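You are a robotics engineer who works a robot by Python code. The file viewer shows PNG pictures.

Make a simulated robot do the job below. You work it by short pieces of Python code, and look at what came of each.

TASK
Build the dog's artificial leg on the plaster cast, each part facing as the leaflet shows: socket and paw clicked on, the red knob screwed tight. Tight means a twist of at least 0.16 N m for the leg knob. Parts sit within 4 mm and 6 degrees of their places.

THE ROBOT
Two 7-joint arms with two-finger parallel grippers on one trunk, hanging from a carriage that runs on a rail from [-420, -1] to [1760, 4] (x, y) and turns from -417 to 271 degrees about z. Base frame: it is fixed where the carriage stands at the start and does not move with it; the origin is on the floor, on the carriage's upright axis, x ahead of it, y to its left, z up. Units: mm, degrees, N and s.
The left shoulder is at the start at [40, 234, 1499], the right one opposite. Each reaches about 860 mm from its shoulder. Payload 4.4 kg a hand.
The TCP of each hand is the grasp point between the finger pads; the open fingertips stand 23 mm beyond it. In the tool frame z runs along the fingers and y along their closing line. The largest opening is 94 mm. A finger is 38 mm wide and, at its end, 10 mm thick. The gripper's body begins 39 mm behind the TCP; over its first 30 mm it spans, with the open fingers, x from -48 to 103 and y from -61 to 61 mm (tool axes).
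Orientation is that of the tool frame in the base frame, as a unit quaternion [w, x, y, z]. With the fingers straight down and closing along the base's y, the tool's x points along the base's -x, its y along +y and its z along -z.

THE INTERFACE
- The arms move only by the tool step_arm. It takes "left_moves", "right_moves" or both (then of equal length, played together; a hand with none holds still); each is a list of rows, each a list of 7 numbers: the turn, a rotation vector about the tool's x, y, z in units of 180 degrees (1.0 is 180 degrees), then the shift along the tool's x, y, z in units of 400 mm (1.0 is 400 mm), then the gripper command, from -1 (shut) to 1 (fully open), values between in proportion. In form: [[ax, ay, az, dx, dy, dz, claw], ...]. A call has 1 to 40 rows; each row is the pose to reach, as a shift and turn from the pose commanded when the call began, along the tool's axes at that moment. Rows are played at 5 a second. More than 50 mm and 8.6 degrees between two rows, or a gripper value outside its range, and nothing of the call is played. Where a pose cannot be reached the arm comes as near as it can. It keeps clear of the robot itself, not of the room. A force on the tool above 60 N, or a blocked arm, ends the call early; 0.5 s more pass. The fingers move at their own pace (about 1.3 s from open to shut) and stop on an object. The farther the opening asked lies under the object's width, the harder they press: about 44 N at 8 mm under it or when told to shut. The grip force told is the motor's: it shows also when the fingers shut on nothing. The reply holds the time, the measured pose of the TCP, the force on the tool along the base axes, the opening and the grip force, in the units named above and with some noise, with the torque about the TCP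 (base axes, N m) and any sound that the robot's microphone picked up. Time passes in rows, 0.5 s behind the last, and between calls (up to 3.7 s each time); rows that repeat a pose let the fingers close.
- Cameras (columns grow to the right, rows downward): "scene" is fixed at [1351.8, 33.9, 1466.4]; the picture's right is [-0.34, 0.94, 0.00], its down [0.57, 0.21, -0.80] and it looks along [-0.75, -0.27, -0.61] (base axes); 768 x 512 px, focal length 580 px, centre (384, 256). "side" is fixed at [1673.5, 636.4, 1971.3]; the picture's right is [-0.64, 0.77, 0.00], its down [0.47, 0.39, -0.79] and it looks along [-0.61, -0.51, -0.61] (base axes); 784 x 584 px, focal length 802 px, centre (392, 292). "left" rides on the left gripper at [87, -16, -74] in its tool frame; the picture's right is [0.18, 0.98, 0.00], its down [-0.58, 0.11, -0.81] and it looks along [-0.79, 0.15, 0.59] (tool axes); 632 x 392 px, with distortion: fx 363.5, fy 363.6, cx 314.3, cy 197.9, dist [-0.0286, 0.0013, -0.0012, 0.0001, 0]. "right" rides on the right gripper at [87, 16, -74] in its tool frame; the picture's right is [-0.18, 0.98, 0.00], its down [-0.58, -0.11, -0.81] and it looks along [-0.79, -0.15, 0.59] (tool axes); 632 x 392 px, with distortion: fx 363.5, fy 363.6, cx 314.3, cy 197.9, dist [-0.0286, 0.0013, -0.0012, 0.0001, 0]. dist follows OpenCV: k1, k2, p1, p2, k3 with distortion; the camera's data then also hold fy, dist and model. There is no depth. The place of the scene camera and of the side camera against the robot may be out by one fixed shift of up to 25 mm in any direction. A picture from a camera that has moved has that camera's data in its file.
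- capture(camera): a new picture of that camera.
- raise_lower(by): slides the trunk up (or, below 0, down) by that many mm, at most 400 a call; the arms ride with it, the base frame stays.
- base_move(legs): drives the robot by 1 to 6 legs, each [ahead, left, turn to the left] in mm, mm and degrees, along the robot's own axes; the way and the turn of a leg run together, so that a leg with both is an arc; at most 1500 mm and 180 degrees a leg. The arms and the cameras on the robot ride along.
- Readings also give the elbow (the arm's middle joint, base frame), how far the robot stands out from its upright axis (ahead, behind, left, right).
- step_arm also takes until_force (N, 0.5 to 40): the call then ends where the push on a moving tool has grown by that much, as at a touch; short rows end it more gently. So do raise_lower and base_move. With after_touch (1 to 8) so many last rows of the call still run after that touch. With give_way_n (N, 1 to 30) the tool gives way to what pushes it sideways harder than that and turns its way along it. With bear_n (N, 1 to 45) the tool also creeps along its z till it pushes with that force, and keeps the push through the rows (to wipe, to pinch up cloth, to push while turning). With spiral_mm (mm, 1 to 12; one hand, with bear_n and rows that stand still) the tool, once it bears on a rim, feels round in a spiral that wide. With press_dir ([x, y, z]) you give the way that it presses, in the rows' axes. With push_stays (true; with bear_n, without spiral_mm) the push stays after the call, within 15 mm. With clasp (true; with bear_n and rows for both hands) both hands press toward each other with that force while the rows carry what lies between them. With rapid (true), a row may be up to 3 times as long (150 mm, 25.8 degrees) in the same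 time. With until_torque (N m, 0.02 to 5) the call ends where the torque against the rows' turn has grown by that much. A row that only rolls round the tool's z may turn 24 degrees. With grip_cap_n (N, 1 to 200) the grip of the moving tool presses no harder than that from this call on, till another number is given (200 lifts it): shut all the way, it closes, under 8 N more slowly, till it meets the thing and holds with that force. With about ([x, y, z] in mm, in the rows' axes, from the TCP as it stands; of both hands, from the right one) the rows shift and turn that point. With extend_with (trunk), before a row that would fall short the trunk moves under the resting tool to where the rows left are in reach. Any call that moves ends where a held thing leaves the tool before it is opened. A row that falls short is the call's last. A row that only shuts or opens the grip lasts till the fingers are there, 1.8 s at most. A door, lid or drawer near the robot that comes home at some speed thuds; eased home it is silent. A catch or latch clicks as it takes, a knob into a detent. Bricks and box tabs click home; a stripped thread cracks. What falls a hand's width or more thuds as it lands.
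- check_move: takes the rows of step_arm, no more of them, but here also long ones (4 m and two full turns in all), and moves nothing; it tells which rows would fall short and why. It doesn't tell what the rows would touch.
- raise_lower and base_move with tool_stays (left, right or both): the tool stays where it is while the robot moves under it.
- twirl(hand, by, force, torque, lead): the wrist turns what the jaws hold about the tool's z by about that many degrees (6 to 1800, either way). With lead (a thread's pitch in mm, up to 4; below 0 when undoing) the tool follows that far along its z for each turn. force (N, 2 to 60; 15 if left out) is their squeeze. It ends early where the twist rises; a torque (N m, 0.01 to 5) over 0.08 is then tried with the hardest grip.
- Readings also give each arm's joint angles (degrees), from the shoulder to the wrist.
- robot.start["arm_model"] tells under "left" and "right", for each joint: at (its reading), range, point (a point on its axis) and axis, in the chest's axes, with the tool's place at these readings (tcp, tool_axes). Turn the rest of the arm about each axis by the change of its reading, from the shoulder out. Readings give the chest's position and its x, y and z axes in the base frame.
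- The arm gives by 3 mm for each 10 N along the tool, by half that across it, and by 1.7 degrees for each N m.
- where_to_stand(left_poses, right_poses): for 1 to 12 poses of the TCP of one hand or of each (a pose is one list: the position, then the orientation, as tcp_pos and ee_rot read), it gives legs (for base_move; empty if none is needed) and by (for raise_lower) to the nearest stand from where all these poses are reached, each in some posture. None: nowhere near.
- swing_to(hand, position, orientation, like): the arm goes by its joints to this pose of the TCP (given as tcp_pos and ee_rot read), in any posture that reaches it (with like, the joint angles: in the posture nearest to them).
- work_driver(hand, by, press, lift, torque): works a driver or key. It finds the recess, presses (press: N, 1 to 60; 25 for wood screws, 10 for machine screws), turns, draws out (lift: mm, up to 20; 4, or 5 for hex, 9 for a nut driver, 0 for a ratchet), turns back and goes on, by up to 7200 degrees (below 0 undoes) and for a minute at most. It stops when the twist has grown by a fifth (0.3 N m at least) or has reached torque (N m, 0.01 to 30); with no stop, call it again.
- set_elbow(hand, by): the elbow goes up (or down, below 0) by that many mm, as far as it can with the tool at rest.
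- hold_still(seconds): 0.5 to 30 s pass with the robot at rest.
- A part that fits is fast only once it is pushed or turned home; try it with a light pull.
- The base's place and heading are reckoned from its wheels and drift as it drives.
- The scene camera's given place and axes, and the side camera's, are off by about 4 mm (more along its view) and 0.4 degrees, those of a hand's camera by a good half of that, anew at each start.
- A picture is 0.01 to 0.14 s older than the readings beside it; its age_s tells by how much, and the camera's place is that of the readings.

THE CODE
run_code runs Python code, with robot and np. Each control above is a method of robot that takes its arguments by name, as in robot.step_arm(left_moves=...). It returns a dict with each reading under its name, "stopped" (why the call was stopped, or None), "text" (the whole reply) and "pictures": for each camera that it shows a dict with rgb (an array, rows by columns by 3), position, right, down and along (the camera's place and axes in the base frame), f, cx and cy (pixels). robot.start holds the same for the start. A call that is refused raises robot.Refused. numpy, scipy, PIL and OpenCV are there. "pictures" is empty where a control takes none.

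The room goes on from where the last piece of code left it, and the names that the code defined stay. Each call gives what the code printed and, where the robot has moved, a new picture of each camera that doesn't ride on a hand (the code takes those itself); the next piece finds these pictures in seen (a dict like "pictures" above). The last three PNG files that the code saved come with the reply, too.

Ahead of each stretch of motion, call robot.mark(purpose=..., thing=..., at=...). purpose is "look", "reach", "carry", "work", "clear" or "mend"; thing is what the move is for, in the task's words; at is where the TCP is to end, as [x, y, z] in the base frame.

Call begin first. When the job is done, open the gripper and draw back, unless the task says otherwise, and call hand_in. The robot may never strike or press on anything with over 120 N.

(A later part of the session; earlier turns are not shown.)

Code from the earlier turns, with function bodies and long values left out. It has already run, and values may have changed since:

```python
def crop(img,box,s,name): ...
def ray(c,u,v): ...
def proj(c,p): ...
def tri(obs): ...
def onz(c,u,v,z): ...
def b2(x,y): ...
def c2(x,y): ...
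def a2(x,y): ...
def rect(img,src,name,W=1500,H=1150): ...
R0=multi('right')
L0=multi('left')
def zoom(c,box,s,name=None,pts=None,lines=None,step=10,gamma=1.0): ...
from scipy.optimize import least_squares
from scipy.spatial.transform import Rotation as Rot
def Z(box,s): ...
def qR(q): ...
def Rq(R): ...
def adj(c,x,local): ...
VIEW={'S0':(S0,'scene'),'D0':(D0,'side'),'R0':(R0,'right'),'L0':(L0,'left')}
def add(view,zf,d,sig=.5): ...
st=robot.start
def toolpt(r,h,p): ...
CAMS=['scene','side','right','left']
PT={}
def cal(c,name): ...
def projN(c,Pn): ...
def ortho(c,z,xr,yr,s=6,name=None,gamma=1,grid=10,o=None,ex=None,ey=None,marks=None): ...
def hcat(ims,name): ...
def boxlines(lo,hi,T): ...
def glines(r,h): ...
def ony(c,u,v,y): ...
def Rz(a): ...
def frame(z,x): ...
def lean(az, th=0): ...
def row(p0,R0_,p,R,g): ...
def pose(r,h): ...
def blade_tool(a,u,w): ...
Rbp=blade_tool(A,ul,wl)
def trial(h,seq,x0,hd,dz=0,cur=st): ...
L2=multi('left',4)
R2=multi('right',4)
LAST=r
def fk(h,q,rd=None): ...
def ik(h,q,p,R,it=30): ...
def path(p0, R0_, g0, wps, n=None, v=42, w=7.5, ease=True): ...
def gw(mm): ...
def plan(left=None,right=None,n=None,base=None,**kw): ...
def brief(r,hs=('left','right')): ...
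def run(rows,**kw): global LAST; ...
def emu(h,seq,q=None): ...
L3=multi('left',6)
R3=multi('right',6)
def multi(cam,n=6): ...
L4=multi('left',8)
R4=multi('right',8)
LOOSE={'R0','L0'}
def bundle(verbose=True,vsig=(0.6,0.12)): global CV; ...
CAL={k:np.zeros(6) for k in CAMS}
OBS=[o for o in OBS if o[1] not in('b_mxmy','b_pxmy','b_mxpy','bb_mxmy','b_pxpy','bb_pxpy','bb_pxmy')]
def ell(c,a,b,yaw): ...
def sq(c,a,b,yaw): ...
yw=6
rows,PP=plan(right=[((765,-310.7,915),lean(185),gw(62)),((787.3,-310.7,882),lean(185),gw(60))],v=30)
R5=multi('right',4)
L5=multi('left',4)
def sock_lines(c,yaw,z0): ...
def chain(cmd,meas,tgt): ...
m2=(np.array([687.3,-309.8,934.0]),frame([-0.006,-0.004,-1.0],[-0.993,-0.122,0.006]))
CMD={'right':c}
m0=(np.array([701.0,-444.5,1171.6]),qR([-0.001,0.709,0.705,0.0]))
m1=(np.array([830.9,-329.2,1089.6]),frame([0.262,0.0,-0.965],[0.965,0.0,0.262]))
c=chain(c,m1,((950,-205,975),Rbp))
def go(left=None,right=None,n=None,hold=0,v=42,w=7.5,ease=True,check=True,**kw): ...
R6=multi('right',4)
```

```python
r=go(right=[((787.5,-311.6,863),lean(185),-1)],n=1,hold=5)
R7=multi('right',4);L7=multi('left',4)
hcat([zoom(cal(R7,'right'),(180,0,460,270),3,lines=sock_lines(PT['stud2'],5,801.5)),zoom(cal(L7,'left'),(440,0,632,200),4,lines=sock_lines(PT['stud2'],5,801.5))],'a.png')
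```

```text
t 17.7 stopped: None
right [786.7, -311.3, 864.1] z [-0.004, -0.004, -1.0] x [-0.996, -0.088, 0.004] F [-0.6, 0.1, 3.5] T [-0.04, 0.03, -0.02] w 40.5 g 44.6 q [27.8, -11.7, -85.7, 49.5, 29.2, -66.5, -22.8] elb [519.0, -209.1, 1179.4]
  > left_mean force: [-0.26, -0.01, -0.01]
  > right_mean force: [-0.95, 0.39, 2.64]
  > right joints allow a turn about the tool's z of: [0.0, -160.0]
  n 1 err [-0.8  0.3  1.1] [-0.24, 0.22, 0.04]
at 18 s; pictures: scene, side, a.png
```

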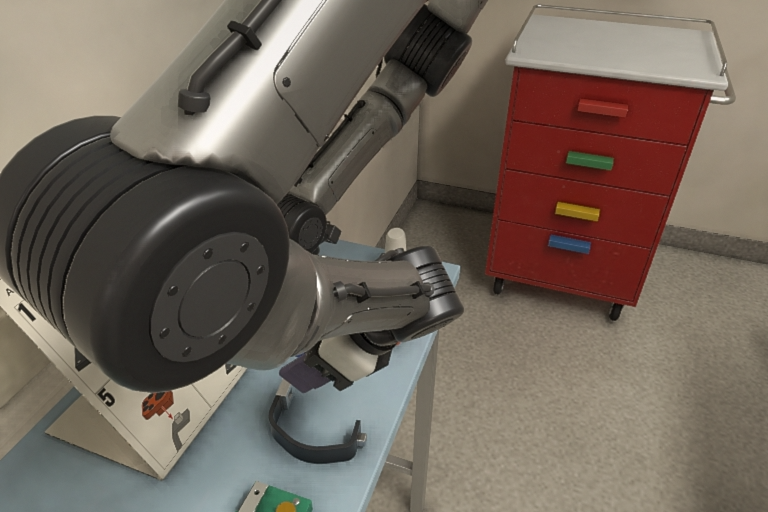

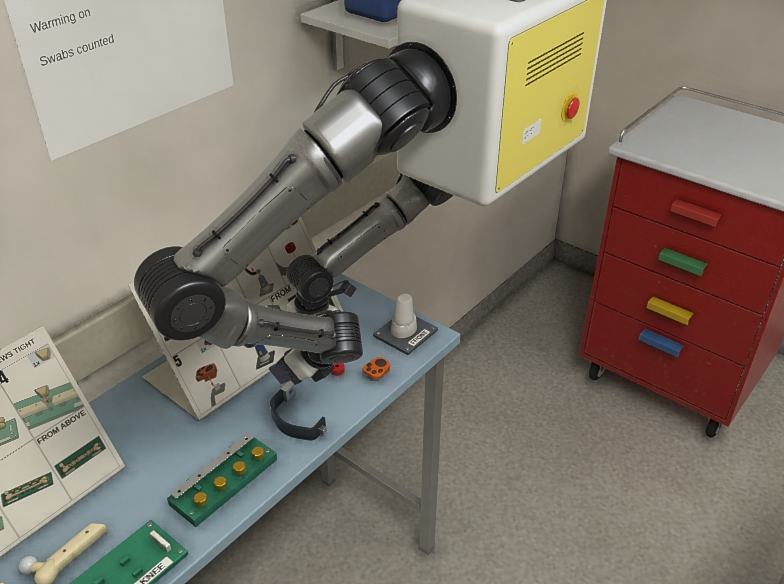

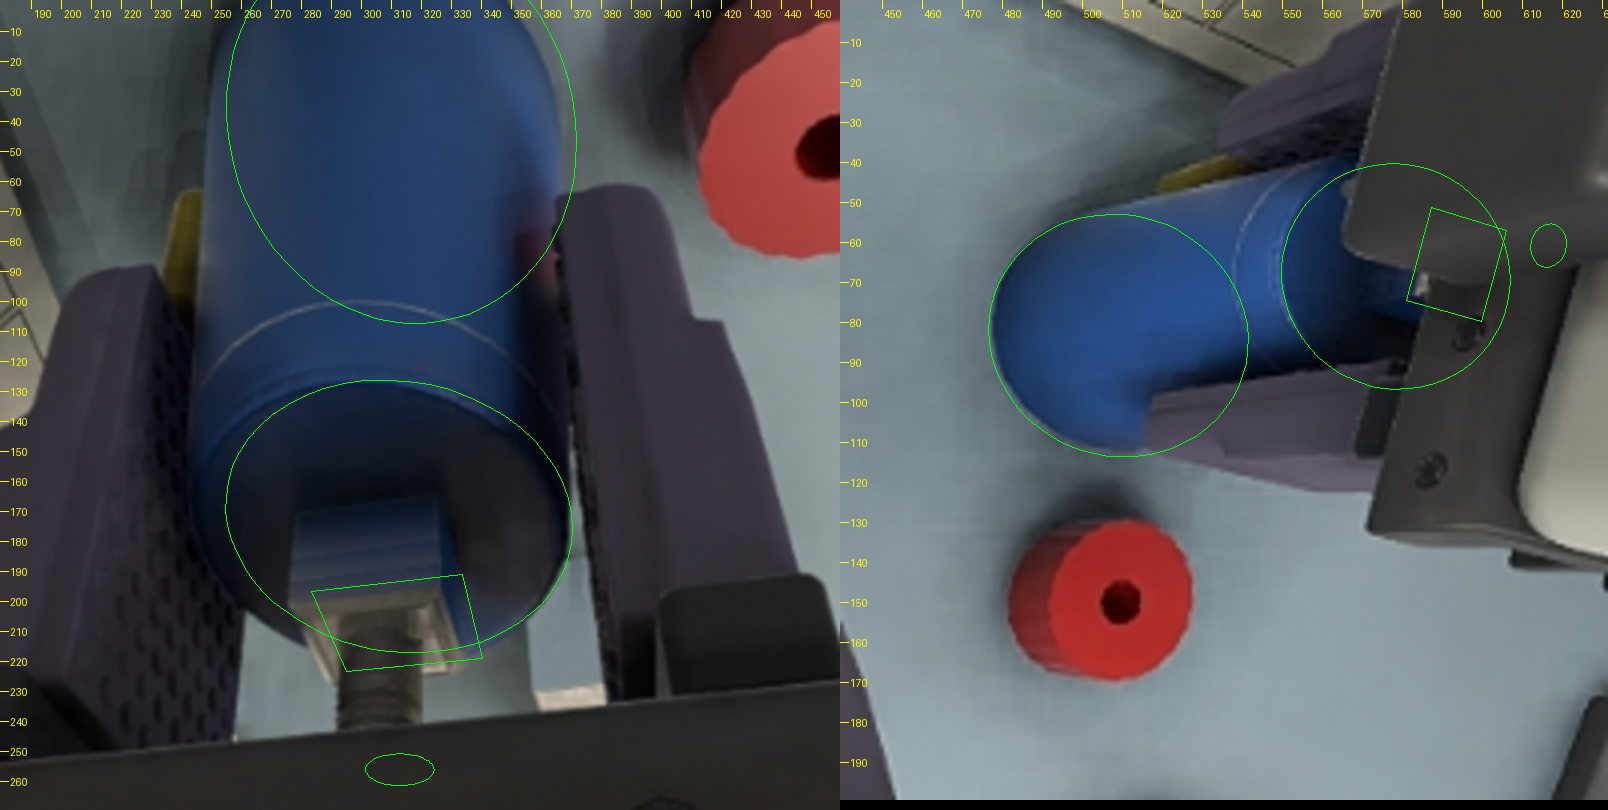

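```python
robot.mark(purpose='carry',thing='socket',at=[590,-228,900])
r=go(right=[((784,-310,895),lean(183),-1),((745,-292,952),lean(140),-1),((670,-260,975),lean(70),-1),((589.8,-228.2,974),lean(0),-1)],w=8)
if r:
    R8=multi('right',4);L8=multi('left',4);D8=multi('side',6)
    hcat([zoom(cal(R8,'right'),(150,0,480,270),3),zoom(cal(D8,'side'),(360,210,460,360),6)],'a.png')
```

```text
t 23.3 stopped: None
right [588.2, -228.0, 973.9] z [-0.004, -0.0, -1.0] x [1.0, 0.0, -0.004] F [-0.4, 0.2, -0.2] T [0.0, 0.0, 0.0] w 40.5 g 43.5 q [-17.7, 1.4, -32.3, 111.7, -8.3, -96.0, 120.1] elb [421.5, 51.9, 1133.7]
  > right joints allow a turn about the tool's z of: [30.0, -360.0]
  n 26 err [-1.6  0.2 -0.1] [0.0, 0.23, 0.0]
at 23 s; pictures: scene, side, a.png
```

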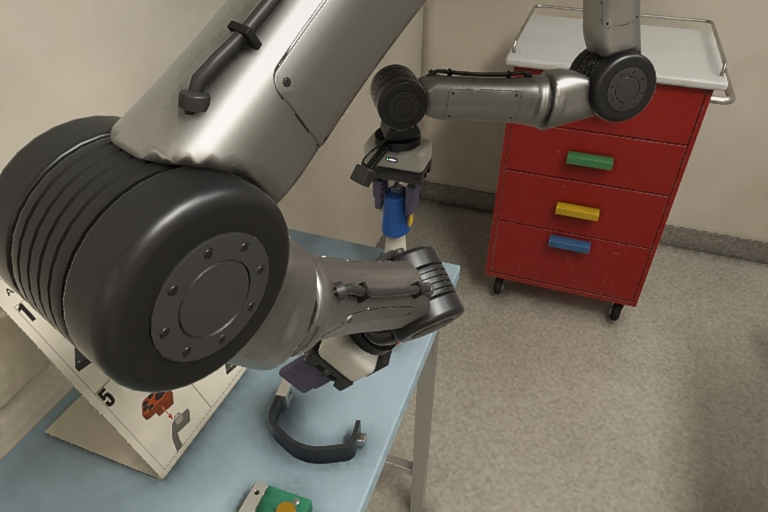

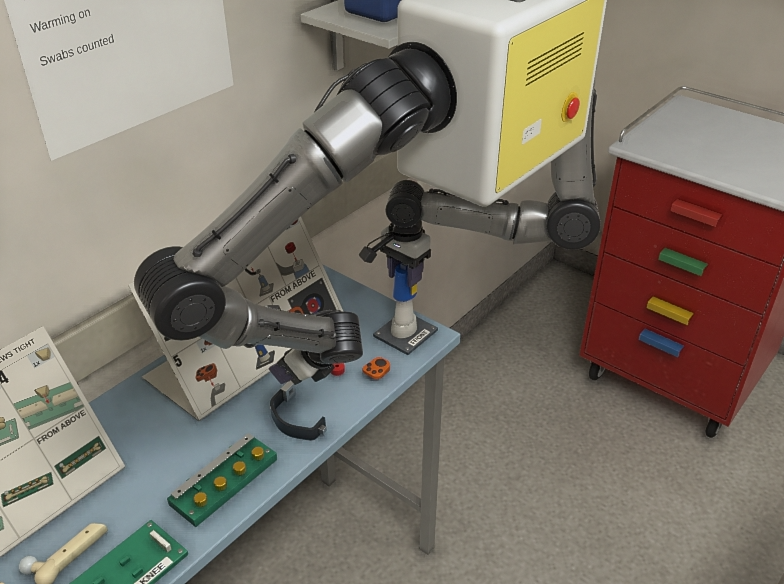

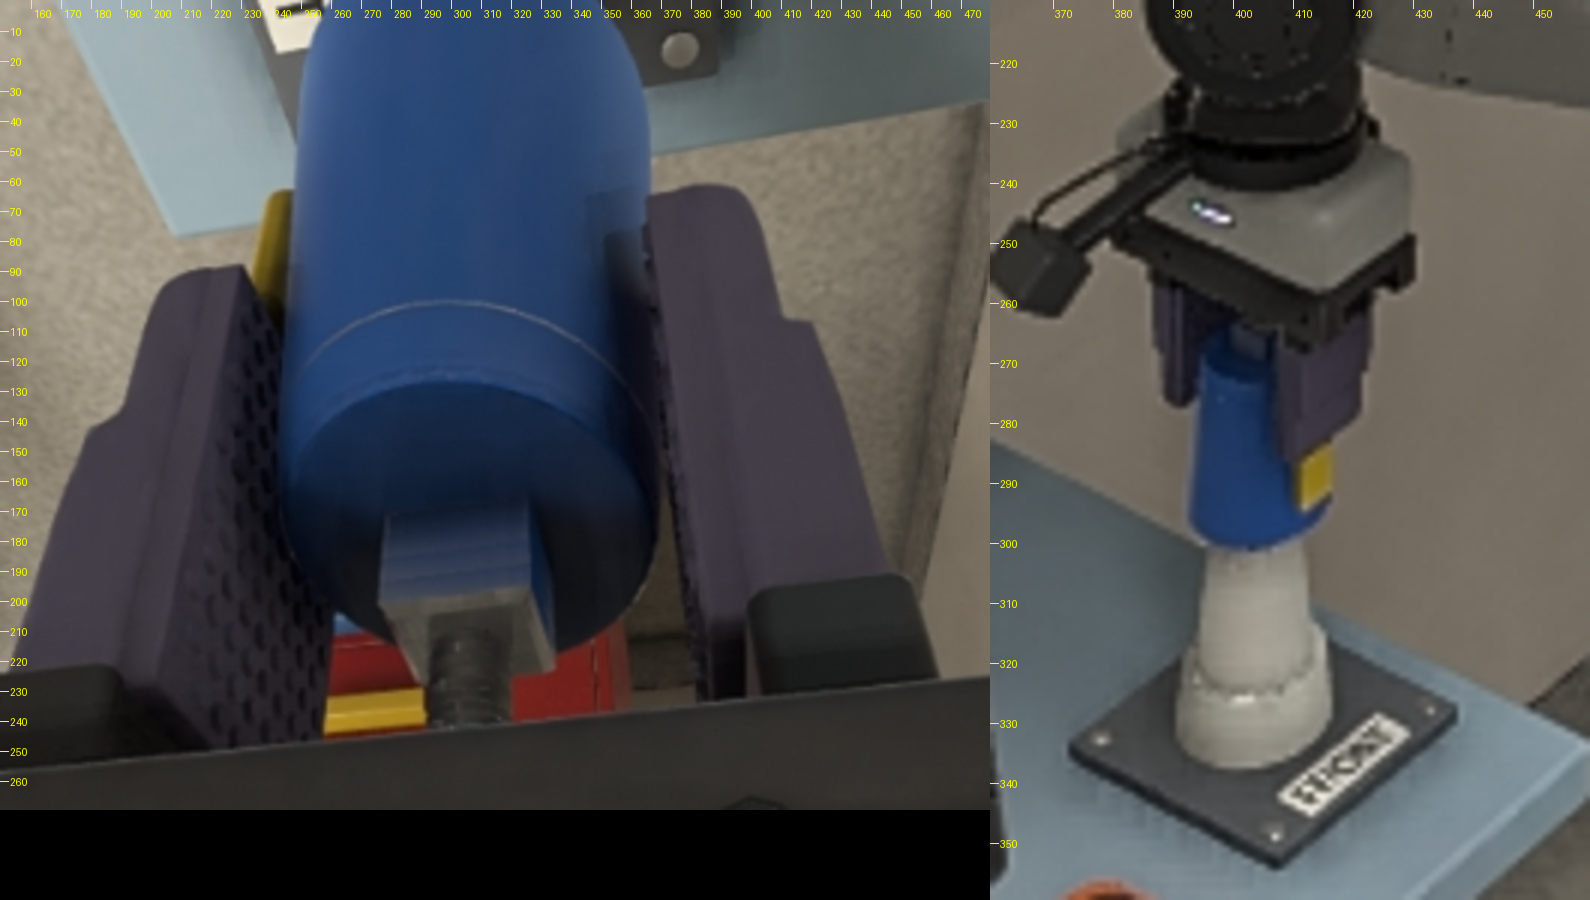

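```python
S8=multi('scene',6)
p,R=pose(LAST,'right')
Ls=sock_lines(p,0,p[2]-62.6);Lc=[[np.r_[q,901.3] for q in ell(PT['casttop'],17,13,0)]]
hcat([zoom(cal(S8,'scene'),(365,170,430,260),10,lines=Ls+Lc),zoom(cal(D8,'side'),(375,255,440,345),10,lines=Ls+Lc)],'a.png')
print('screw in R8',proj(cal(R8,'right'),PT['scr_mxmy']),Z((150,0),3)(680,50), 'corner',proj(cal(R8,'right'),PT['pl_mxmy']),Z((150,0),3)(719,74))
zoom(R2,(20,30,620,380),2,'b.png',gamma=.6,step=20);zoom(L2,(0,30,620,380),2,'c.png',gamma=.6,step=20)
```

```text
screw in R8 [374.4  17.3] (376.16666666666663, 16.166666666666668) corner [387.4  25.6] (389.16666666666663, 24.166666666666668)
at 23 s; pictures: a.png, b.png, c.png
```

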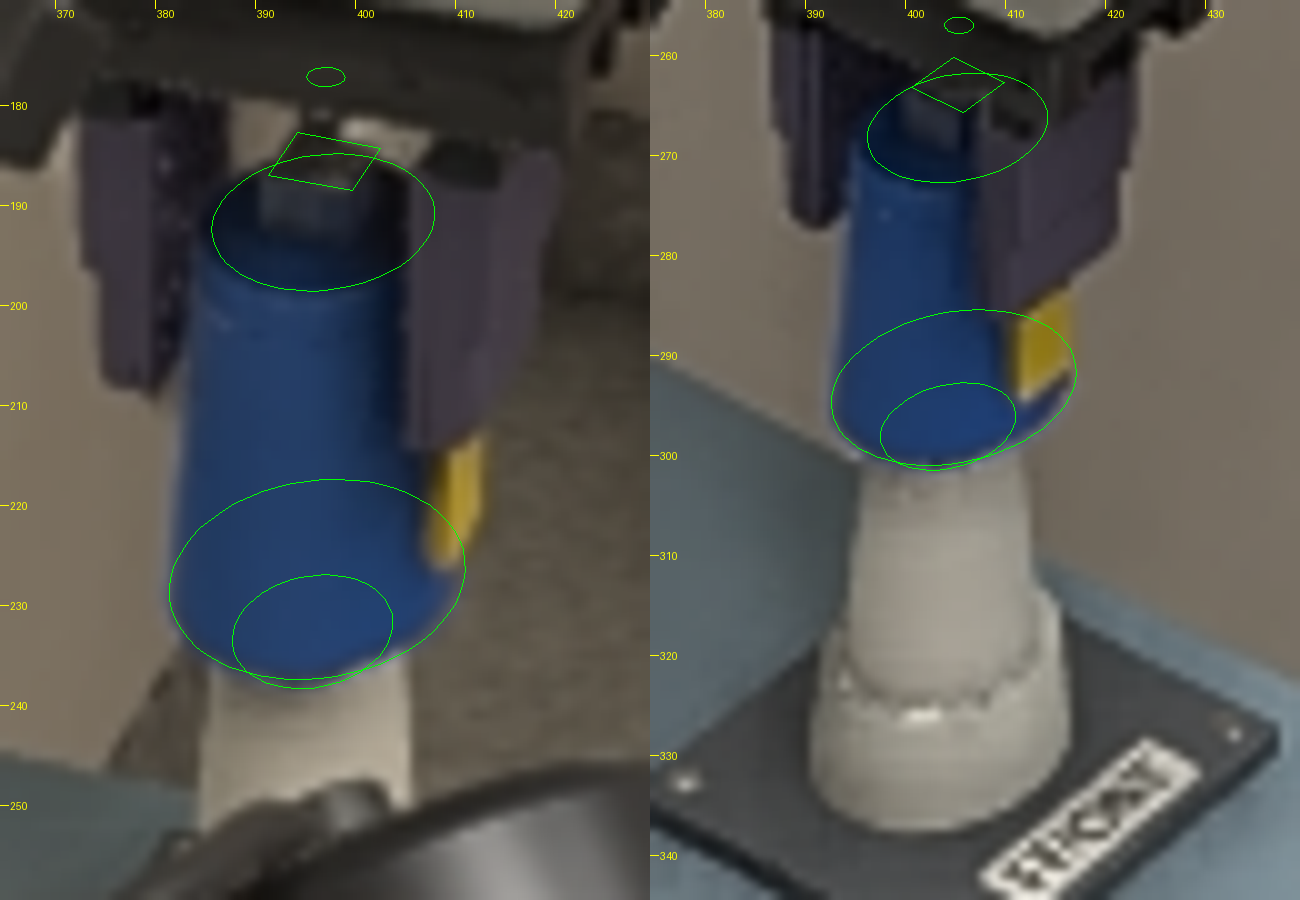

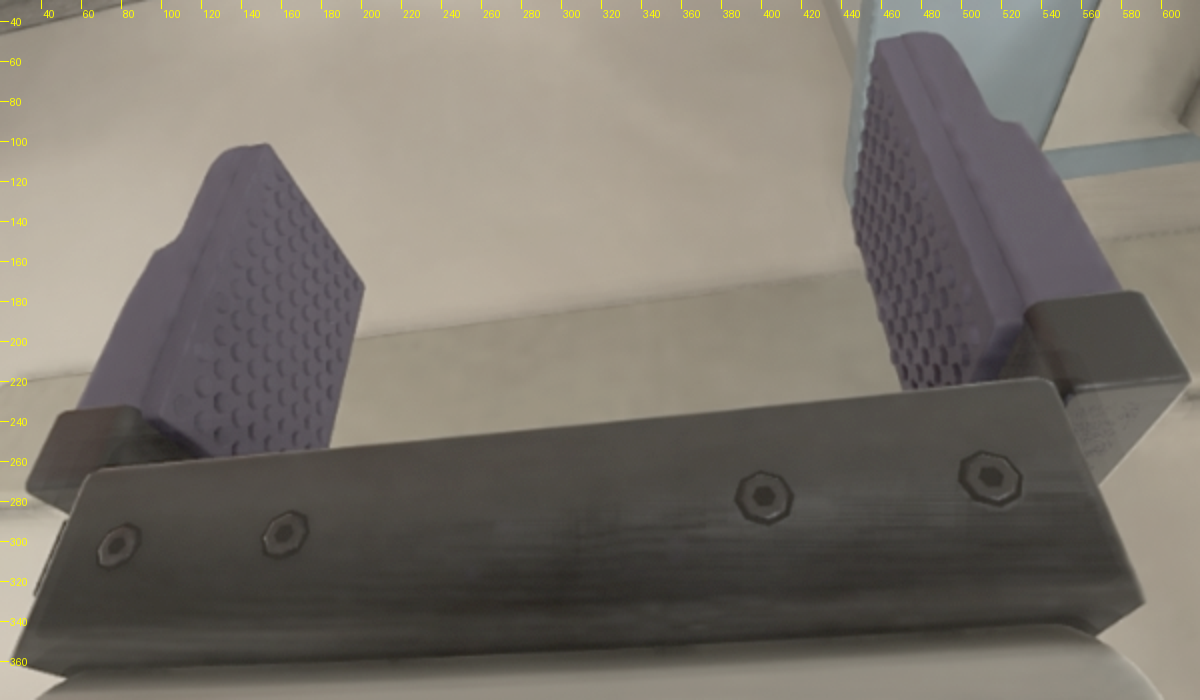

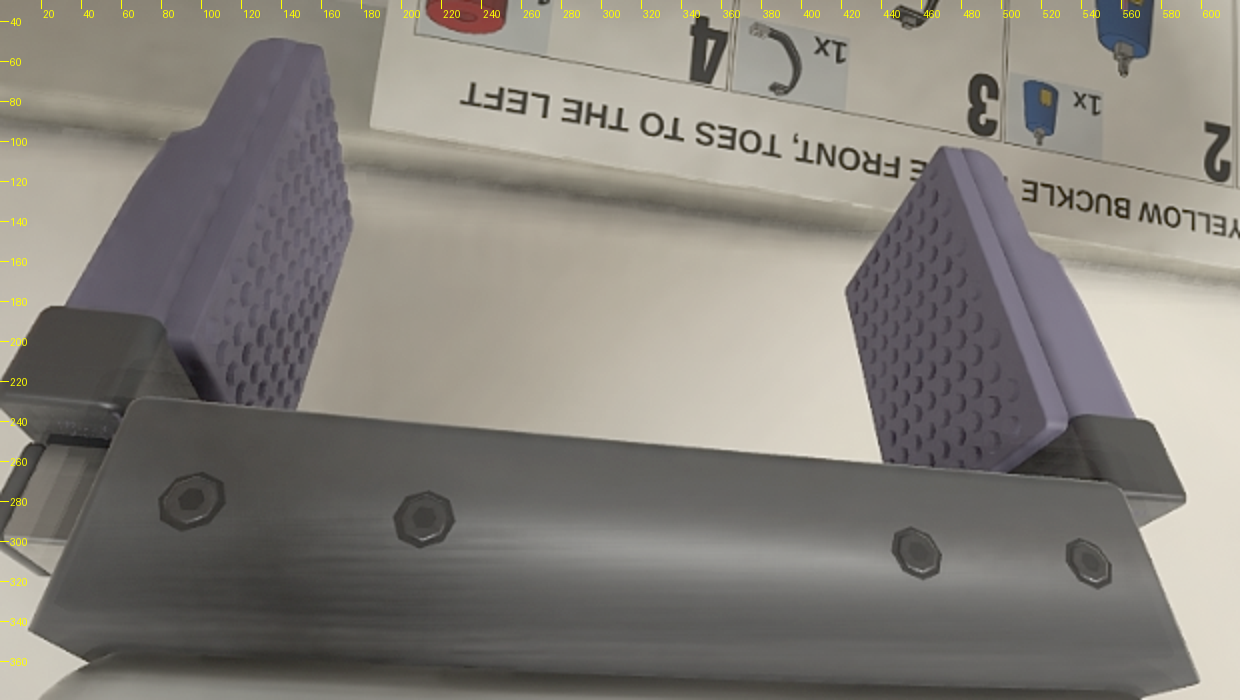

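```python
def intool(c,p,R):
    c=dict(c);c['position']=R.T@(c['position']-p)
    for k in('right','down','along'): c[k]=R.T@c[k]
    return c
dat={'right':[(R0,*pose(st,'right')),(R3,np.array([518.9,-274.7,1031.5]),frame([0.001,0.004,-1.0],[-0.907,0.422,0.001])),(R4,*m2),(R5,np.array([789.5,-305.1,882.9]),frame([0.002,-0.002,-1.0],[-0.996,-0.088,-0.002])),(R6,np.array([785.6,-310.5,866.2]),frame([-0.004,-0.004,-1.0],[-0.996,-0.088,0.004])),(R7,np.array([786.7,-311.3,864.1]),frame([-0.004,-0.004,-1.0],[-0.996,-0.088,0.004])),(R8,*pose(LAST,'right'))],
'left':[(L0,*pose(st,'left')),(L2,*m0),(L3,*m1),(L4,np.array([950.5,-206.1,974.0]),frame([0.102,-0.699,-0.708],[0.109,-0.7,0.706])),(L8,*pose(LAST,'left'))]}
for h in dat:
    for c,p,R in dat[h]:
        t=intool(c,p,R);print(h,t['position'],np.round(t['along'],3).tolist(),np.round(t['right'],3).tolist())
```

```text
right [ 85.8  14.7 -75.1] [-0.793, -0.148, 0.59] [-0.184, 0.983, -0.002]
right [ 85.9  16.  -73.6] [-0.794, -0.147, 0.59] [-0.181, 0.983, 0.001]
right [ 85.7  15.9 -74.3] [-0.793, -0.15, 0.59] [-0.185, 0.983, 0.001]
right [ 86.9  14.3 -75.4] [-0.793, -0.146, 0.591] [-0.182, 0.983, -0.001]
right [ 85.9  15.3 -74.6] [-0.793, -0.147, 0.591] [-0.183, 0.983, -0.002]
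right [ 85.8  15.1 -75.6] [-0.793, -0.149, 0.591] [-0.184, 0.983, 0.001]
right [ 86.9  18.3 -75. ] [-0.791, -0.148, 0.593] [-0.183, 0.983, 0.001]
left [ 86.3 -15.7 -75.1] [-0.793, 0.151, 0.59] [0.187, 0.982, -0.001]
left [ 86.8 -15.8 -74.2] [-0.795, 0.148, 0.589] [0.183, 0.983, -0.0]
left [ 87.4 -16.7 -74. ] [-0.792, 0.151, 0.592] [0.186, 0.983, -0.001]
left [ 88.  -17.6 -74.5] [-0.792, 0.148, 0.592] [0.184, 0.983, 0.0]
left [ 87.9 -17.6 -74.5] [-0.792, 0.149, 0.593] [0.185, 0.983, 0.001]
at 23 s; pictures: none, as the robot has not moved
```

```python
MNT={}
for h,s in(('right',1),('left',-1)):
    al=np.array([-0.7928,-0.1487*s,0.591]);al/=np.linalg.norm(al);ri=np.array([-0.1843*s,0.9829,0]);ri-=al*(ri@al);ri/=np.linalg.norm(ri)
    c=dict(R0);c.update(position=np.array([87,16.*s,-74]),along=al,right=ri,down=np.cross(al,ri));MNT[h]=c
def camtool(c,h):
    M=np.array([c['right'],c['down'],c['along']]).T;U,_,Vt=np.linalg.svd(M);M=U@Vt
    m=MNT[h];R=M@np.array([m['right'],m['down'],m['along']]);return c['position']-R@m['position'],R
zr=Z((20,30),2);zl=Z((0,30),2)
GF={'right':[('b',-1,zr(118,546)),('a',-1,zr(285,534)),('a',1,zr(764,497)),('b',1,zr(990,478)),('f',-1,zr(268,143)),('r',-1,zr(365,287)),('f',1,zr(877,40))],
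'left':[('b',-1,zl(191,501)),('a',-1,zl(424,519)),('a',1,zl(917,552)),('b',1,zl(1088,563)),('f',-1,zl(321,45)),('r',-1,zl(353,224)),('f',1,zl(943,146)),('r',1,zl(845,291))]}
G0=np.array([15,22,40,-47,18,47.5,23.]);GS=np.array([5,10,10,5,1,.7,.7]);GP=G0.copy()
def gpt(g,k,s): return {'a':(g[0],s*g[1],g[3]),'b':(g[0],s*g[2],g[3]),'f':(g[4],s*g[5],g[6]),'r':(-g[4],s*g[5],g[6])}[k]
VIEW['R8']=(R8,'right');add('R8',Z((150,0),3),{'scr_mxmy':(680,50),'pl_mxmy':(719,74)},.7)
add('R8',Z((150,0),3),{'lab_mxpy':(277,54)},.7)
VIEW['R7']=(R7,'right');VIEW['R6']=(R6,'right');VIEW['R5']=(R5,'right')
add('R6',Z((150,0),3),{'knob':(910,142)},.7);add('R5',Z((200,0),3),{'knob':(702,50),'stud2':(279,590)},.7)
del VIEW['R7']
def bundle(verbose=True,vsig=(0.4,0.08),show=None):
    cnt={}
    for o in OBS: cnt.setdefault(o[1],[]).append(o)
    names=[k for k in cnt if len(cnt[k])>1]
    hv=[v for v in VIEW if VIEW[v][1] in('right','left')]
    p0=[tri([(cal(*VIEW[o[0]]),o[2],o[3]) for o in cnt[k]])[0] for k in names]
    x0=np.concatenate([CAL[k] for k in CAMS]+[np.zeros(3)]+[np.zeros(6*len(hv))]+[GP]+p0); n0=34+6*len(hv)
    byv={v:[(names.index(o[1]),o[2],o[3],o[4]) for o in OBS if o[0]==v and o[1] in names] for v in VIEW}
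    byv={v:np.array(a) for v,a in byv.items() if a}
    def cams(x):
        C={}
        for v,(c,n) in VIEW.items():
            C[v]=adj(c,x[6*CAMS.index(n):6*CAMS.index(n)+6],n in('right','left'))
            if v in hv: i=27+6*hv.index(v); C[v]=adj(C[v],x[i:i+6],False)
        return C
    def f(x,sh=False):
        C=cams(x);r=[];X=x[n0:].reshape(-1,3);g=x[n0-7:n0]
        for v,a in byv.items():
            e=projN(C[v],X[a[:,0].astype(int)])-a[:,1:3]; r+=list((e/a[:,3:4]).ravel())
            if sh:
                for ai,ei in zip(a,e):
                    if np.abs(ei/ai[3]).max()>2: print('  res',v,names[int(ai[0])],ei)
        for h in GF:
            c=adj(MNT[h],x[6*CAMS.index(h):6*CAMS.index(h)+6],True)
            e=projN(c,[gpt(g,k,s) for k,s,_ in GF[h]])-np.array([a[2] for a in GF[h]]);r+=list(e.ravel()/.8)
            if sh: print(h,'gripper res',np.round(e.ravel(),1).tolist())
        r+=list((g-G0)/GS)
        for j in (0,1): r+=list((x[6*j:6*j+3]-x[24:27])/4)+list(x[6*j+3:6*j+6]/.4)
        r+=list(x[24:27]/15)
        for j in (2,3): r+=list(x[6*j:6*j+3]/1.5)+list(x[6*j+3:6*j+6]/.2)
        for j,v in enumerate(hv):
            s=((5,5,.8),.4) if v in LOOSE else vsig
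            r+=list(x[27+6*j:30+6*j]/s[0])+list(x[30+6*j:33+6*j]/s[1])
        return np.array(r)
    s=least_squares(f,x0,loss='soft_l1',f_scale=2);x=s.x
    for j,k in enumerate(CAMS): CAL[k]=x[6*j:6*j+6]
    for i,k in enumerate(names): PT[k]=x[n0+3*i:n0+3*i+3]
    GP[:]=x[n0-7:n0]
    global CV; CV=cams(x)
    if verbose:
        f(x,True); print('cost',s.cost,len(s.fun),GP)
        for k in CAMS: print(k,np.round(CAL[k],2).tolist())
        for j,v in enumerate(hv): print(v,np.round(x[27+6*j:33+6*j],2).tolist())
        for k in (show or names): print(k,PT[k])
bundle()
print(camtool(R8,'right')[0],camtool(R7,'right')[0])
```

```text
right gripper res [0.1, -0.3, 0.0, -0.0, -0.0, 0.3, 0.0, 0.3, 0.2, -0.4, 0.2, -0.6, 0.3, 0.3]
left gripper res [0.2, -0.5, -0.2, -0.3, -0.2, 0.4, 0.2, 0.2, 0.3, -0.0, -0.6, 1.4, -0.4, -0.2, 0.5, -0.6]
cost 29.73476951392279 374 [ 26.1  21.6  39.4 -49.1  18.6  48.   22.1]
scene [-7.41, -9.56, -7.09, -0.15, 0.1, -0.02]
side [-5.92, -7.68, -6.13, 0.22, 0.15, 0.03]
right [2.44, 1.18, 2.17, -0.06, -0.06, 0.22]
left [-0.06, -0.44, 3.69, -0.31, -0.05, -0.13]
R0 [-1.4, -0.36, 0.14, -0.11, 0.06, -0.03]
L0 [-0.68, 0.6, 0.0, 0.02, -0.02, 0.1]
L3 [0.01, -0.15, 0.14, -0.04, 0.03, -0.0]
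R3 [0.12, -0.19, 0.09, -0.06, -0.02, 0.0]
L4 [-0.11, 0.09, -0.21, 0.01, -0.04, -0.02]
R4 [-0.21, 0.12, 0.0, 0.03, 0.03, -0.01]
R8 [0.03, 0.35, -0.05, -0.0, -0.06, -0.03]
R6 [0.16, -0.0, 0.1, -0.02, -0.0, 0.01]
R5 [0.01, -0.2, -0.11, -0.0, -0.02, -0.0]
casttop [ 590.5 -228.4  900.3]
scr_pxmy [ 637.6 -264.8  810.8]
scr_pxpy [ 637.2 -182.5  810.8]
scr_mxpy [ 545.7 -182.3  810.4]
pl_pxmy [ 646.5 -273.1  808.2]
pl_pxpy [ 645.7 -174.   808.7]
knob [ 780.4 -257.   817.7]
pad [ 717. -190.  821.]
t1 [ 737.8 -204.5  821.5]
t2 [ 748.6 -196.1  821.4]
t3 [ 748.1 -182.1  821.4]
t4 [ 736.7 -174.4  821.4]
stud [ 693.2 -306.4  894.3]
lab_pxmy [ 621.4 -194.   810.6]
lab_pxpy [ 621.5 -177.4  810.7]
lab_mxpy [ 560.6 -177.9  810.8]
lab_mxmy [ 559.7 -194.3  810.7]
pl_mxpy [ 536.3 -174.9  809. ]
scr_mxmy [ 545.3 -265.2  811. ]
pl_mxmy [ 536.8 -273.8  808.7]
blk_near_top [ 910.3 -276.2  829. ]
blk_near_top_low [ 910.6 -275.6  799.9]
tip_out [ 912.2 -165.7  829.7]
tip_in [ 913.  -171.3  829.1]
peg_near_top [ 934.2 -151.5  820.8]
peg_far_top [ 922.4 -153.4  820.1]
stud2 [ 787.7 -310.9  895.5]
b_mxpy2 [ 779.6 -304.5  880.3]
b_pxpy2 [ 794.2 -303.4  880.5]
blk_far_bot [ 882.9 -294.4  830. ]
blk_far_top [ 880.8 -280.6  829.9]
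[ 588.3 -230.4  974.7] [ 788.  -312.1  865.7]
at 23 s; pictures: none, as the robot has not moved
```

```python
def true(h):
    c=robot.capture(camera=h)['pictures'][h]; p,R=camtool(c,h)
    print('  true',h,p,'cmd',CMD[h][0],'rot err',np.round(np.degrees(Rot.from_matrix(R@CMD[h][1].T).as_rotvec()),2).tolist()); return p,R
r=go(right=[((591.4,-226.8,955),lean(0),-1),((591.4,-226.8,918),lean(0),-1)],v=10,until_force=6)
true('right')
```

```text
t 26.0 stopped: None
right [590.6, -227.0, 918.6] z [-0.004, -0.0, -1.0] x [1.0, 0.002, -0.004] F [-0.4, -1.2, -0.3] T [0.0, -0.02, 0.01] w 40.5 g 44.5 q [-17.4, 1.0, -31.3, 101.6, -8.2, -86.3, 120.4] elb [424.3, 48.7, 1132.8]
  > right joints allow a turn about the tool's z of: [40.0, -360.0]
  n 8 err [-0.8 -0.2  0.6] [0.0, 0.23, 0.11]
  true right [ 591.6 -227.   919.4] cmd [ 591.4 -226.8  918. ] rot err [0.0, 0.15, 0.07]
at 26 s; pictures: scene, side
```

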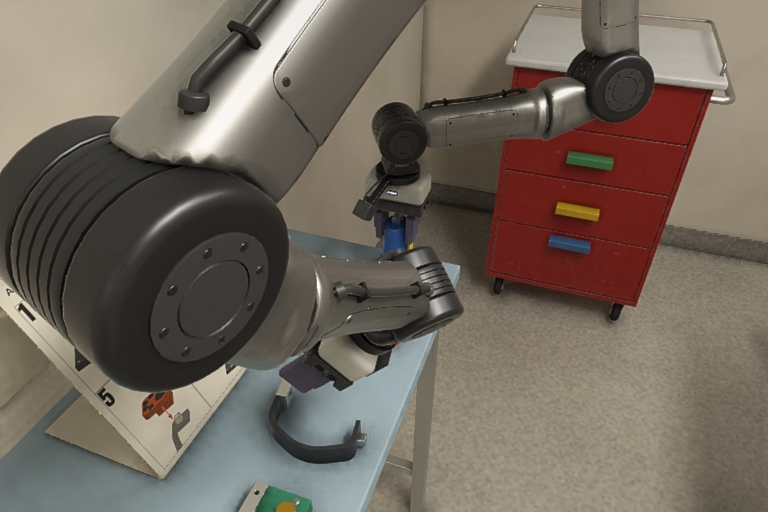

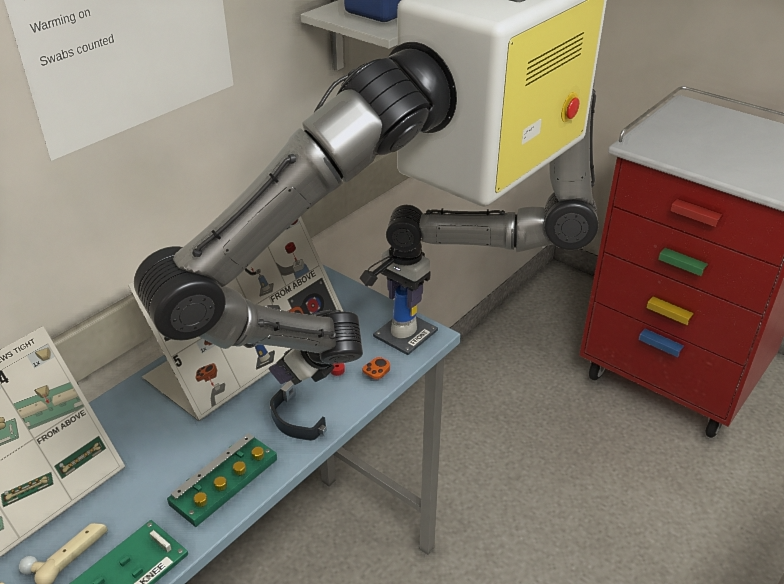

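```python
robot.mark(purpose='work',thing='socket',at=[590,-228,900])
r=go(right=[((590.5,-228.0,908),lean(0),-1),((590.5,-228.0,888),lean(0),-1)],v=2.5,ease=False,until_force=25)
true('right')
R9=multi('right',4);D9=multi('side',6)
hcat([zoom(cal(R9,'right'),(150,0,480,270),3),zoom(cal(D9,'side'),(360,250,460,360),7)],'a.png')
```

```text
t 28.8 stopped: stopped in row 11 (right hand): the force on the tool changed by as much as was asked; the commanded pose now lies on the row's line, as far along as the tool got
right [589.0, -228.8, 905.9] z [0.002, 0.004, -1.0] x [1.0, 0.004, 0.002] F [0.3, 0.3, 0.7] T [-0.01, -0.02, 0.02] w 40.5 g 44.1 q [-16.5, 1.2, -31.3, 98.5, -7.5, -84.0, 120.8] elb [422.2, 42.5, 1133.0]
  > right joints allow a turn about the tool's z of: [40.0, -360.0]
  > heard: snap
  > stopped in row 11 (right hand): the force on the tool changed by as much as was asked; the commanded pose now lies on the row's line, as far along as the tool got
  n 13 err [-1.5 -0.8 17.9] [0.23, -0.11, 0.23]
  true right [ 591.1 -229.5  906.5] cmd [ 589.  -228.8  905.9] rot err [-0.1, 0.13, -0.06]
at 29 s; pictures: scene, side, a.png
```

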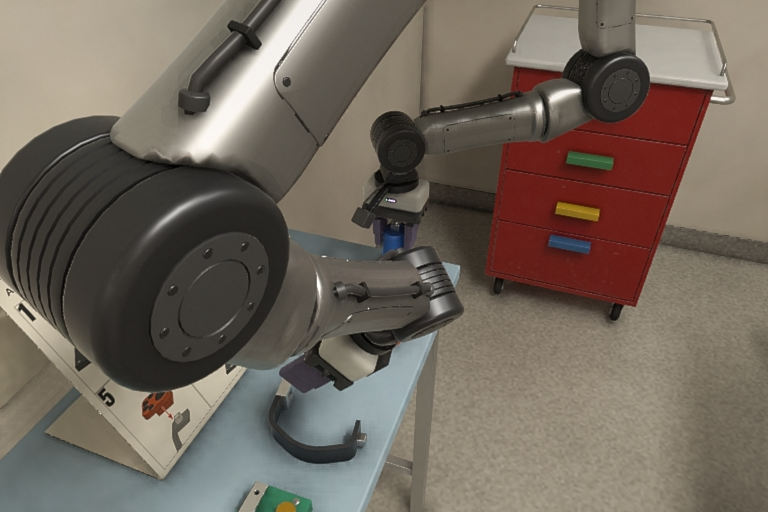

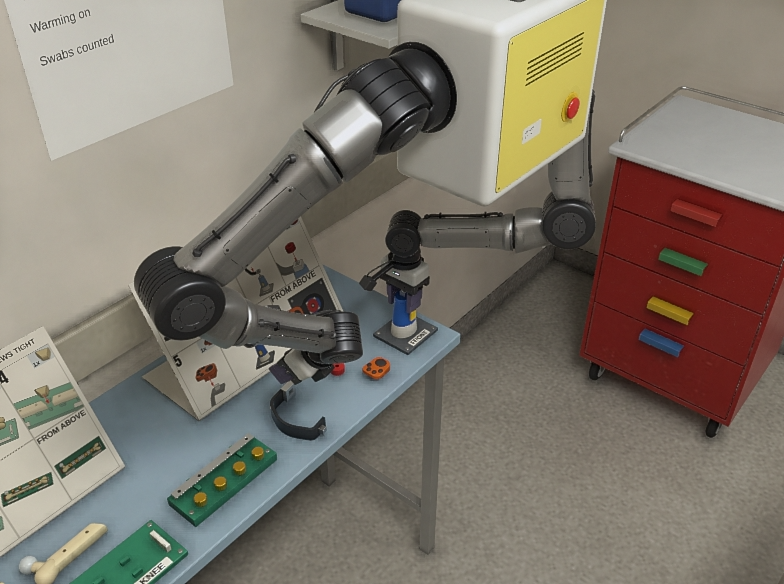

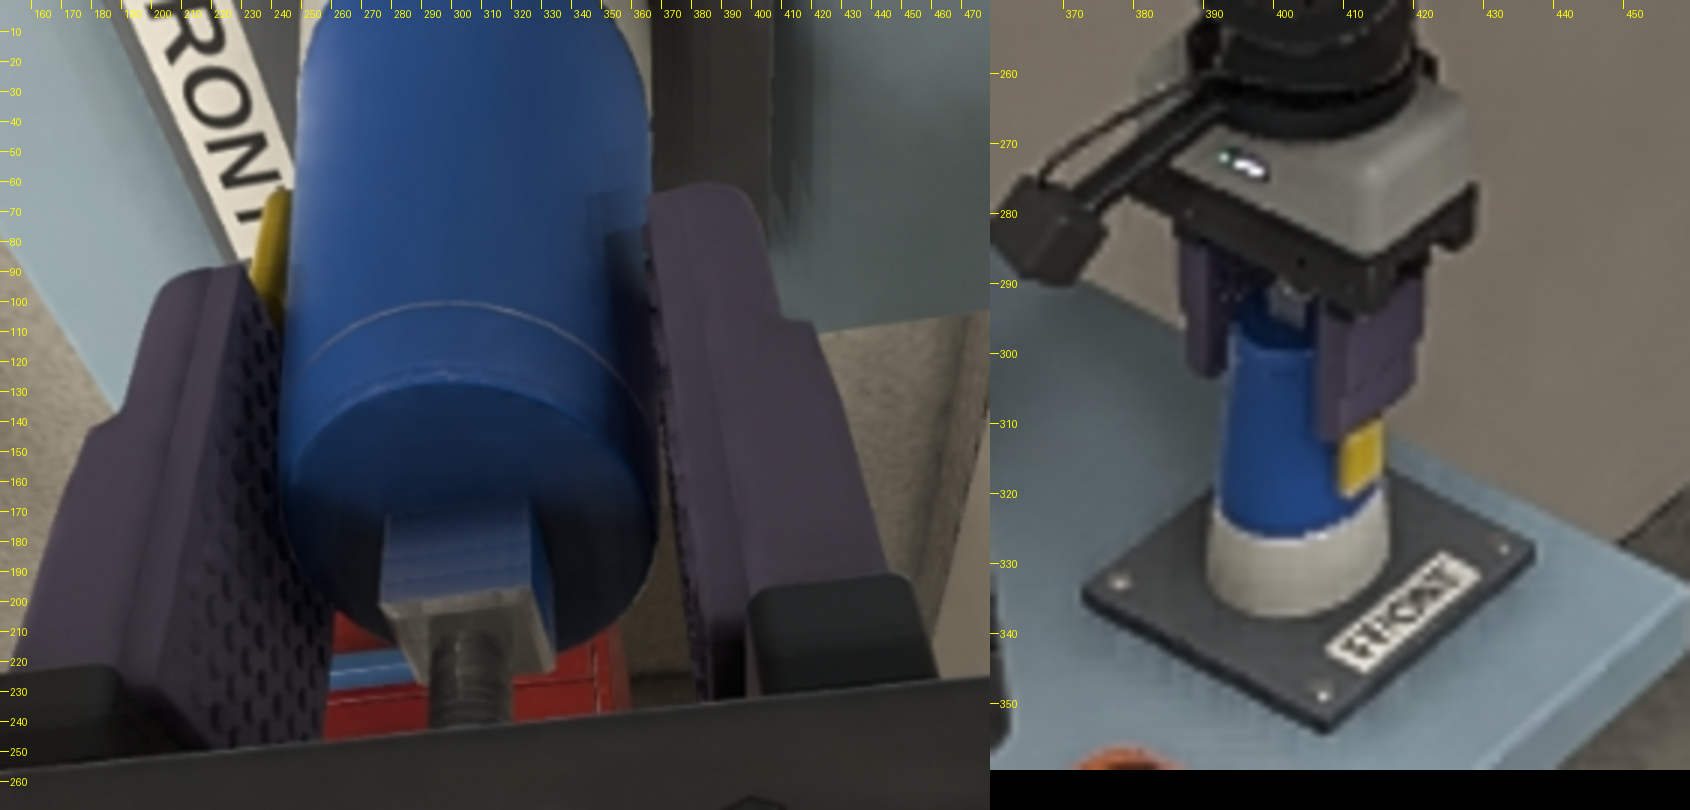

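```python
CMD['right']=(np.array([590.5,-228.0,905.6]),lean(0))
r=go(right=[((590.5,-228.0,908.6),lean(0),-1)],n=2,hold=2,ease=False)
true('right')
```

```text
t 29.6 stopped: None
right [589.0, -228.8, 905.9] z [0.002, 0.004, -1.0] x [1.0, 0.006, 0.002] F [2.6, -0.8, -8.4] T [-0.02, -0.02, -0.02] w 40.5 g 43.9 q [-16.5, 1.2, -31.2, 98.6, -7.5, -84.0, 120.7] elb [421.2, 41.9, 1131.5]
  > left_mean force: [0.2, -0.01, 0.01]
  > right_mean force: [2.33, -1.02, -8.77]
  > right joints allow a turn about the tool's z of: [40.0, -360.0]
  n 2 err [-1.5 -0.8 -2.7] [0.23, -0.11, 0.34]
  true right [ 591.1 -229.5  906.5] cmd [ 590.5 -228.   908.6] rot err [0.12, -0.02, 0.18]
at 30 s; pictures: scene, side
```

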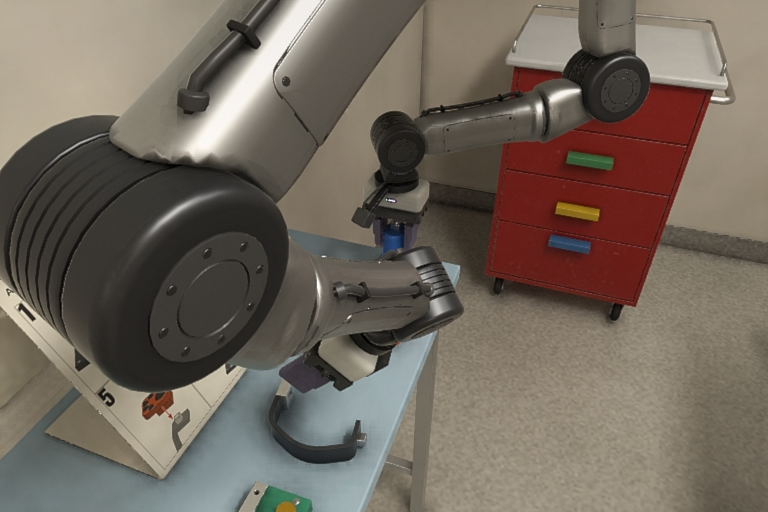

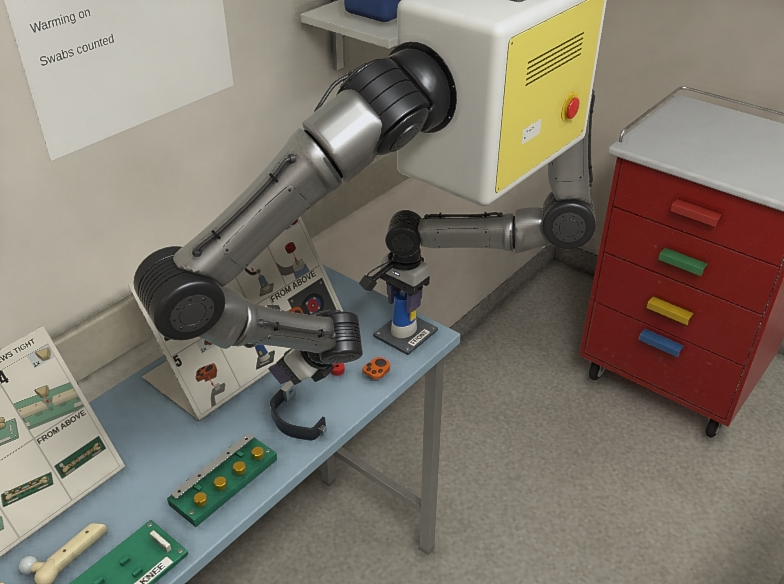

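```python
zb=Z((245,35),6);c=CV['L4']
outer=[(778,98),(700,86),(620,72),(560,65),(520,64),(470,70),(430,85),(390,107),(350,143),(300,200),(250,260),(200,324),(150,390),(115,460),(90,520),(73,600),(68,680),(72,760),(86,850),(104,930),(122,995),(140,1040),(165,1072),(200,1092),(250,1100),(480,1121)]
inner=[(770,155),(690,140),(620,128),(560,120),(520,119),(480,125),(440,140),(400,166),(360,203),(320,250),(270,314),(220,380),(180,435),(150,495),(130,560),(117,630),(115,700),(122,770),(140,850),(160,925),(176,985),(192,1025),(215,1046),(250,1054),(486,1075)]
blk=np.array([onz(c,*zb(*p),830) for p in[(1026,143),(778,98),(762,225),(1006,266)]]);print(blk)
e=(blk[1]-blk[0]+blk[2]-blk[3]);print('yaw blk',np.degrees(np.arctan2(e[1],e[0])),np.linalg.norm(e)/2,np.linalg.norm(blk[2]-blk[1]),np.linalg.norm(blk[3]-blk[0]))
O_=np.array([onz(c,*zb(*p),830) for p in outer]);I_=np.array([onz(c,*zb(*p),830) for p in inner])
e=O_[-2]-O_[-1];print('yaw top',np.degrees(np.arctan2(e[1],e[0])));e=O_[2]-blk[0];print('yaw bottom',np.degrees(np.arctan2(e[1],e[0])))
BY=8.3;ul=Rz(BY)[:,0];wl=Rz(BY)[:,1];Bo=(blk[0]+blk[1])/2;Bo[2]=815
tb=lambda p:np.array([(p-Bo)@ul,(p-Bo)@wl,p[2]-815])
BO=np.array([tb(p)[:2] for p in O_]);BI=np.array([tb(p)[:2] for p in I_]);print(Bo);print(BO.tolist() and np.round(BO,1).tolist());print(np.round(BI,1).tolist());print([tb(p) for p in blk])
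print('peg',[tb(onz(c,*zb(*p),821)) for p in[(269,1170),(363,1177),(274,1105),(369,1112)]])
hcat([ortho(CV[v],0,(-25,100),(-10,145),6,gamma=.7,o=Bo+(0,0,15),ex=ul,ey=wl,marks=[BO,BI,[tb(p) for p in blk]]) for v in('L4','S0')],'a.png')
L10=multi('left',6);print(np.abs(L10['rgb'].astype(int)-L4['rgb'])[35:240,250:420].mean(),L10['position'],L4['position'])
```

```text
[[ 882.9 -294.4  830. ]
 [ 913.  -289.9  830. ]
 [ 910.5 -275.9  830. ]
 [ 880.8 -280.5  830. ]]
yaw blk 8.751950443846267 30.197880115090275 14.166356691972858 14.068520985806337
yaw top 9.23313017798279
yaw bottom 8.95418848452797
[ 898.  -292.2  815. ]
[[15.2, 0.1], [24.5, 0.4], [33.9, 0.5], [40.8, 0.9], [45.4, 1.6], [50.9, 3.2], [55.1, 5.5], [59.3, 8.6], [63.2, 13.2], [68.0, 20.2], [72.7, 27.6], [77.3, 35.3], [82.0, 43.4], [85.0, 51.6], [87.0, 58.6], [87.8, 67.7], [87.4, 76.8], [85.9, 85.8], [83.1, 96.0], [80.0, 105.0], [77.0, 112.4], [74.3, 117.6], [70.9, 121.1], [66.5, 123.0], [60.5, 123.3], [32.4, 122.9]]
[[15.1, 6.4], [24.7, 6.4], [33.0, 6.5], [39.9, 6.8], [44.5, 7.4], [48.9, 8.9], [53.2, 11.2], [57.3, 14.8], [61.2, 19.5], [65.0, 25.2], [69.7, 33.0], [74.4, 41.1], [78.1, 47.8], [80.6, 54.9], [82.0, 62.4], [82.5, 70.4], [81.8, 78.4], [80.1, 86.2], [76.9, 95.2], [73.6, 103.7], [70.9, 110.5], [68.4, 115.1], [65.4, 117.3], [61.2, 117.8], [32.5, 117.2]]
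[array([-15.2,  -0.1,  15. ]), array([15.2,  0.1, 15. ]), array([14.8, 14.3, 15. ]), array([-15.3,  14. ,  15. ])]
peg [array([ 56.2, 133.9,   6. ]), array([ 44.4, 133.5,   6. ]), array([ 56.7, 125.6,   6. ]), array([ 44.8, 125.2,   6. ])]
9.43793400286944 [ 970.3 -213.  1089.2] [ 969.9 -213.  1088.8]
at 30 s; pictures: a.png
```

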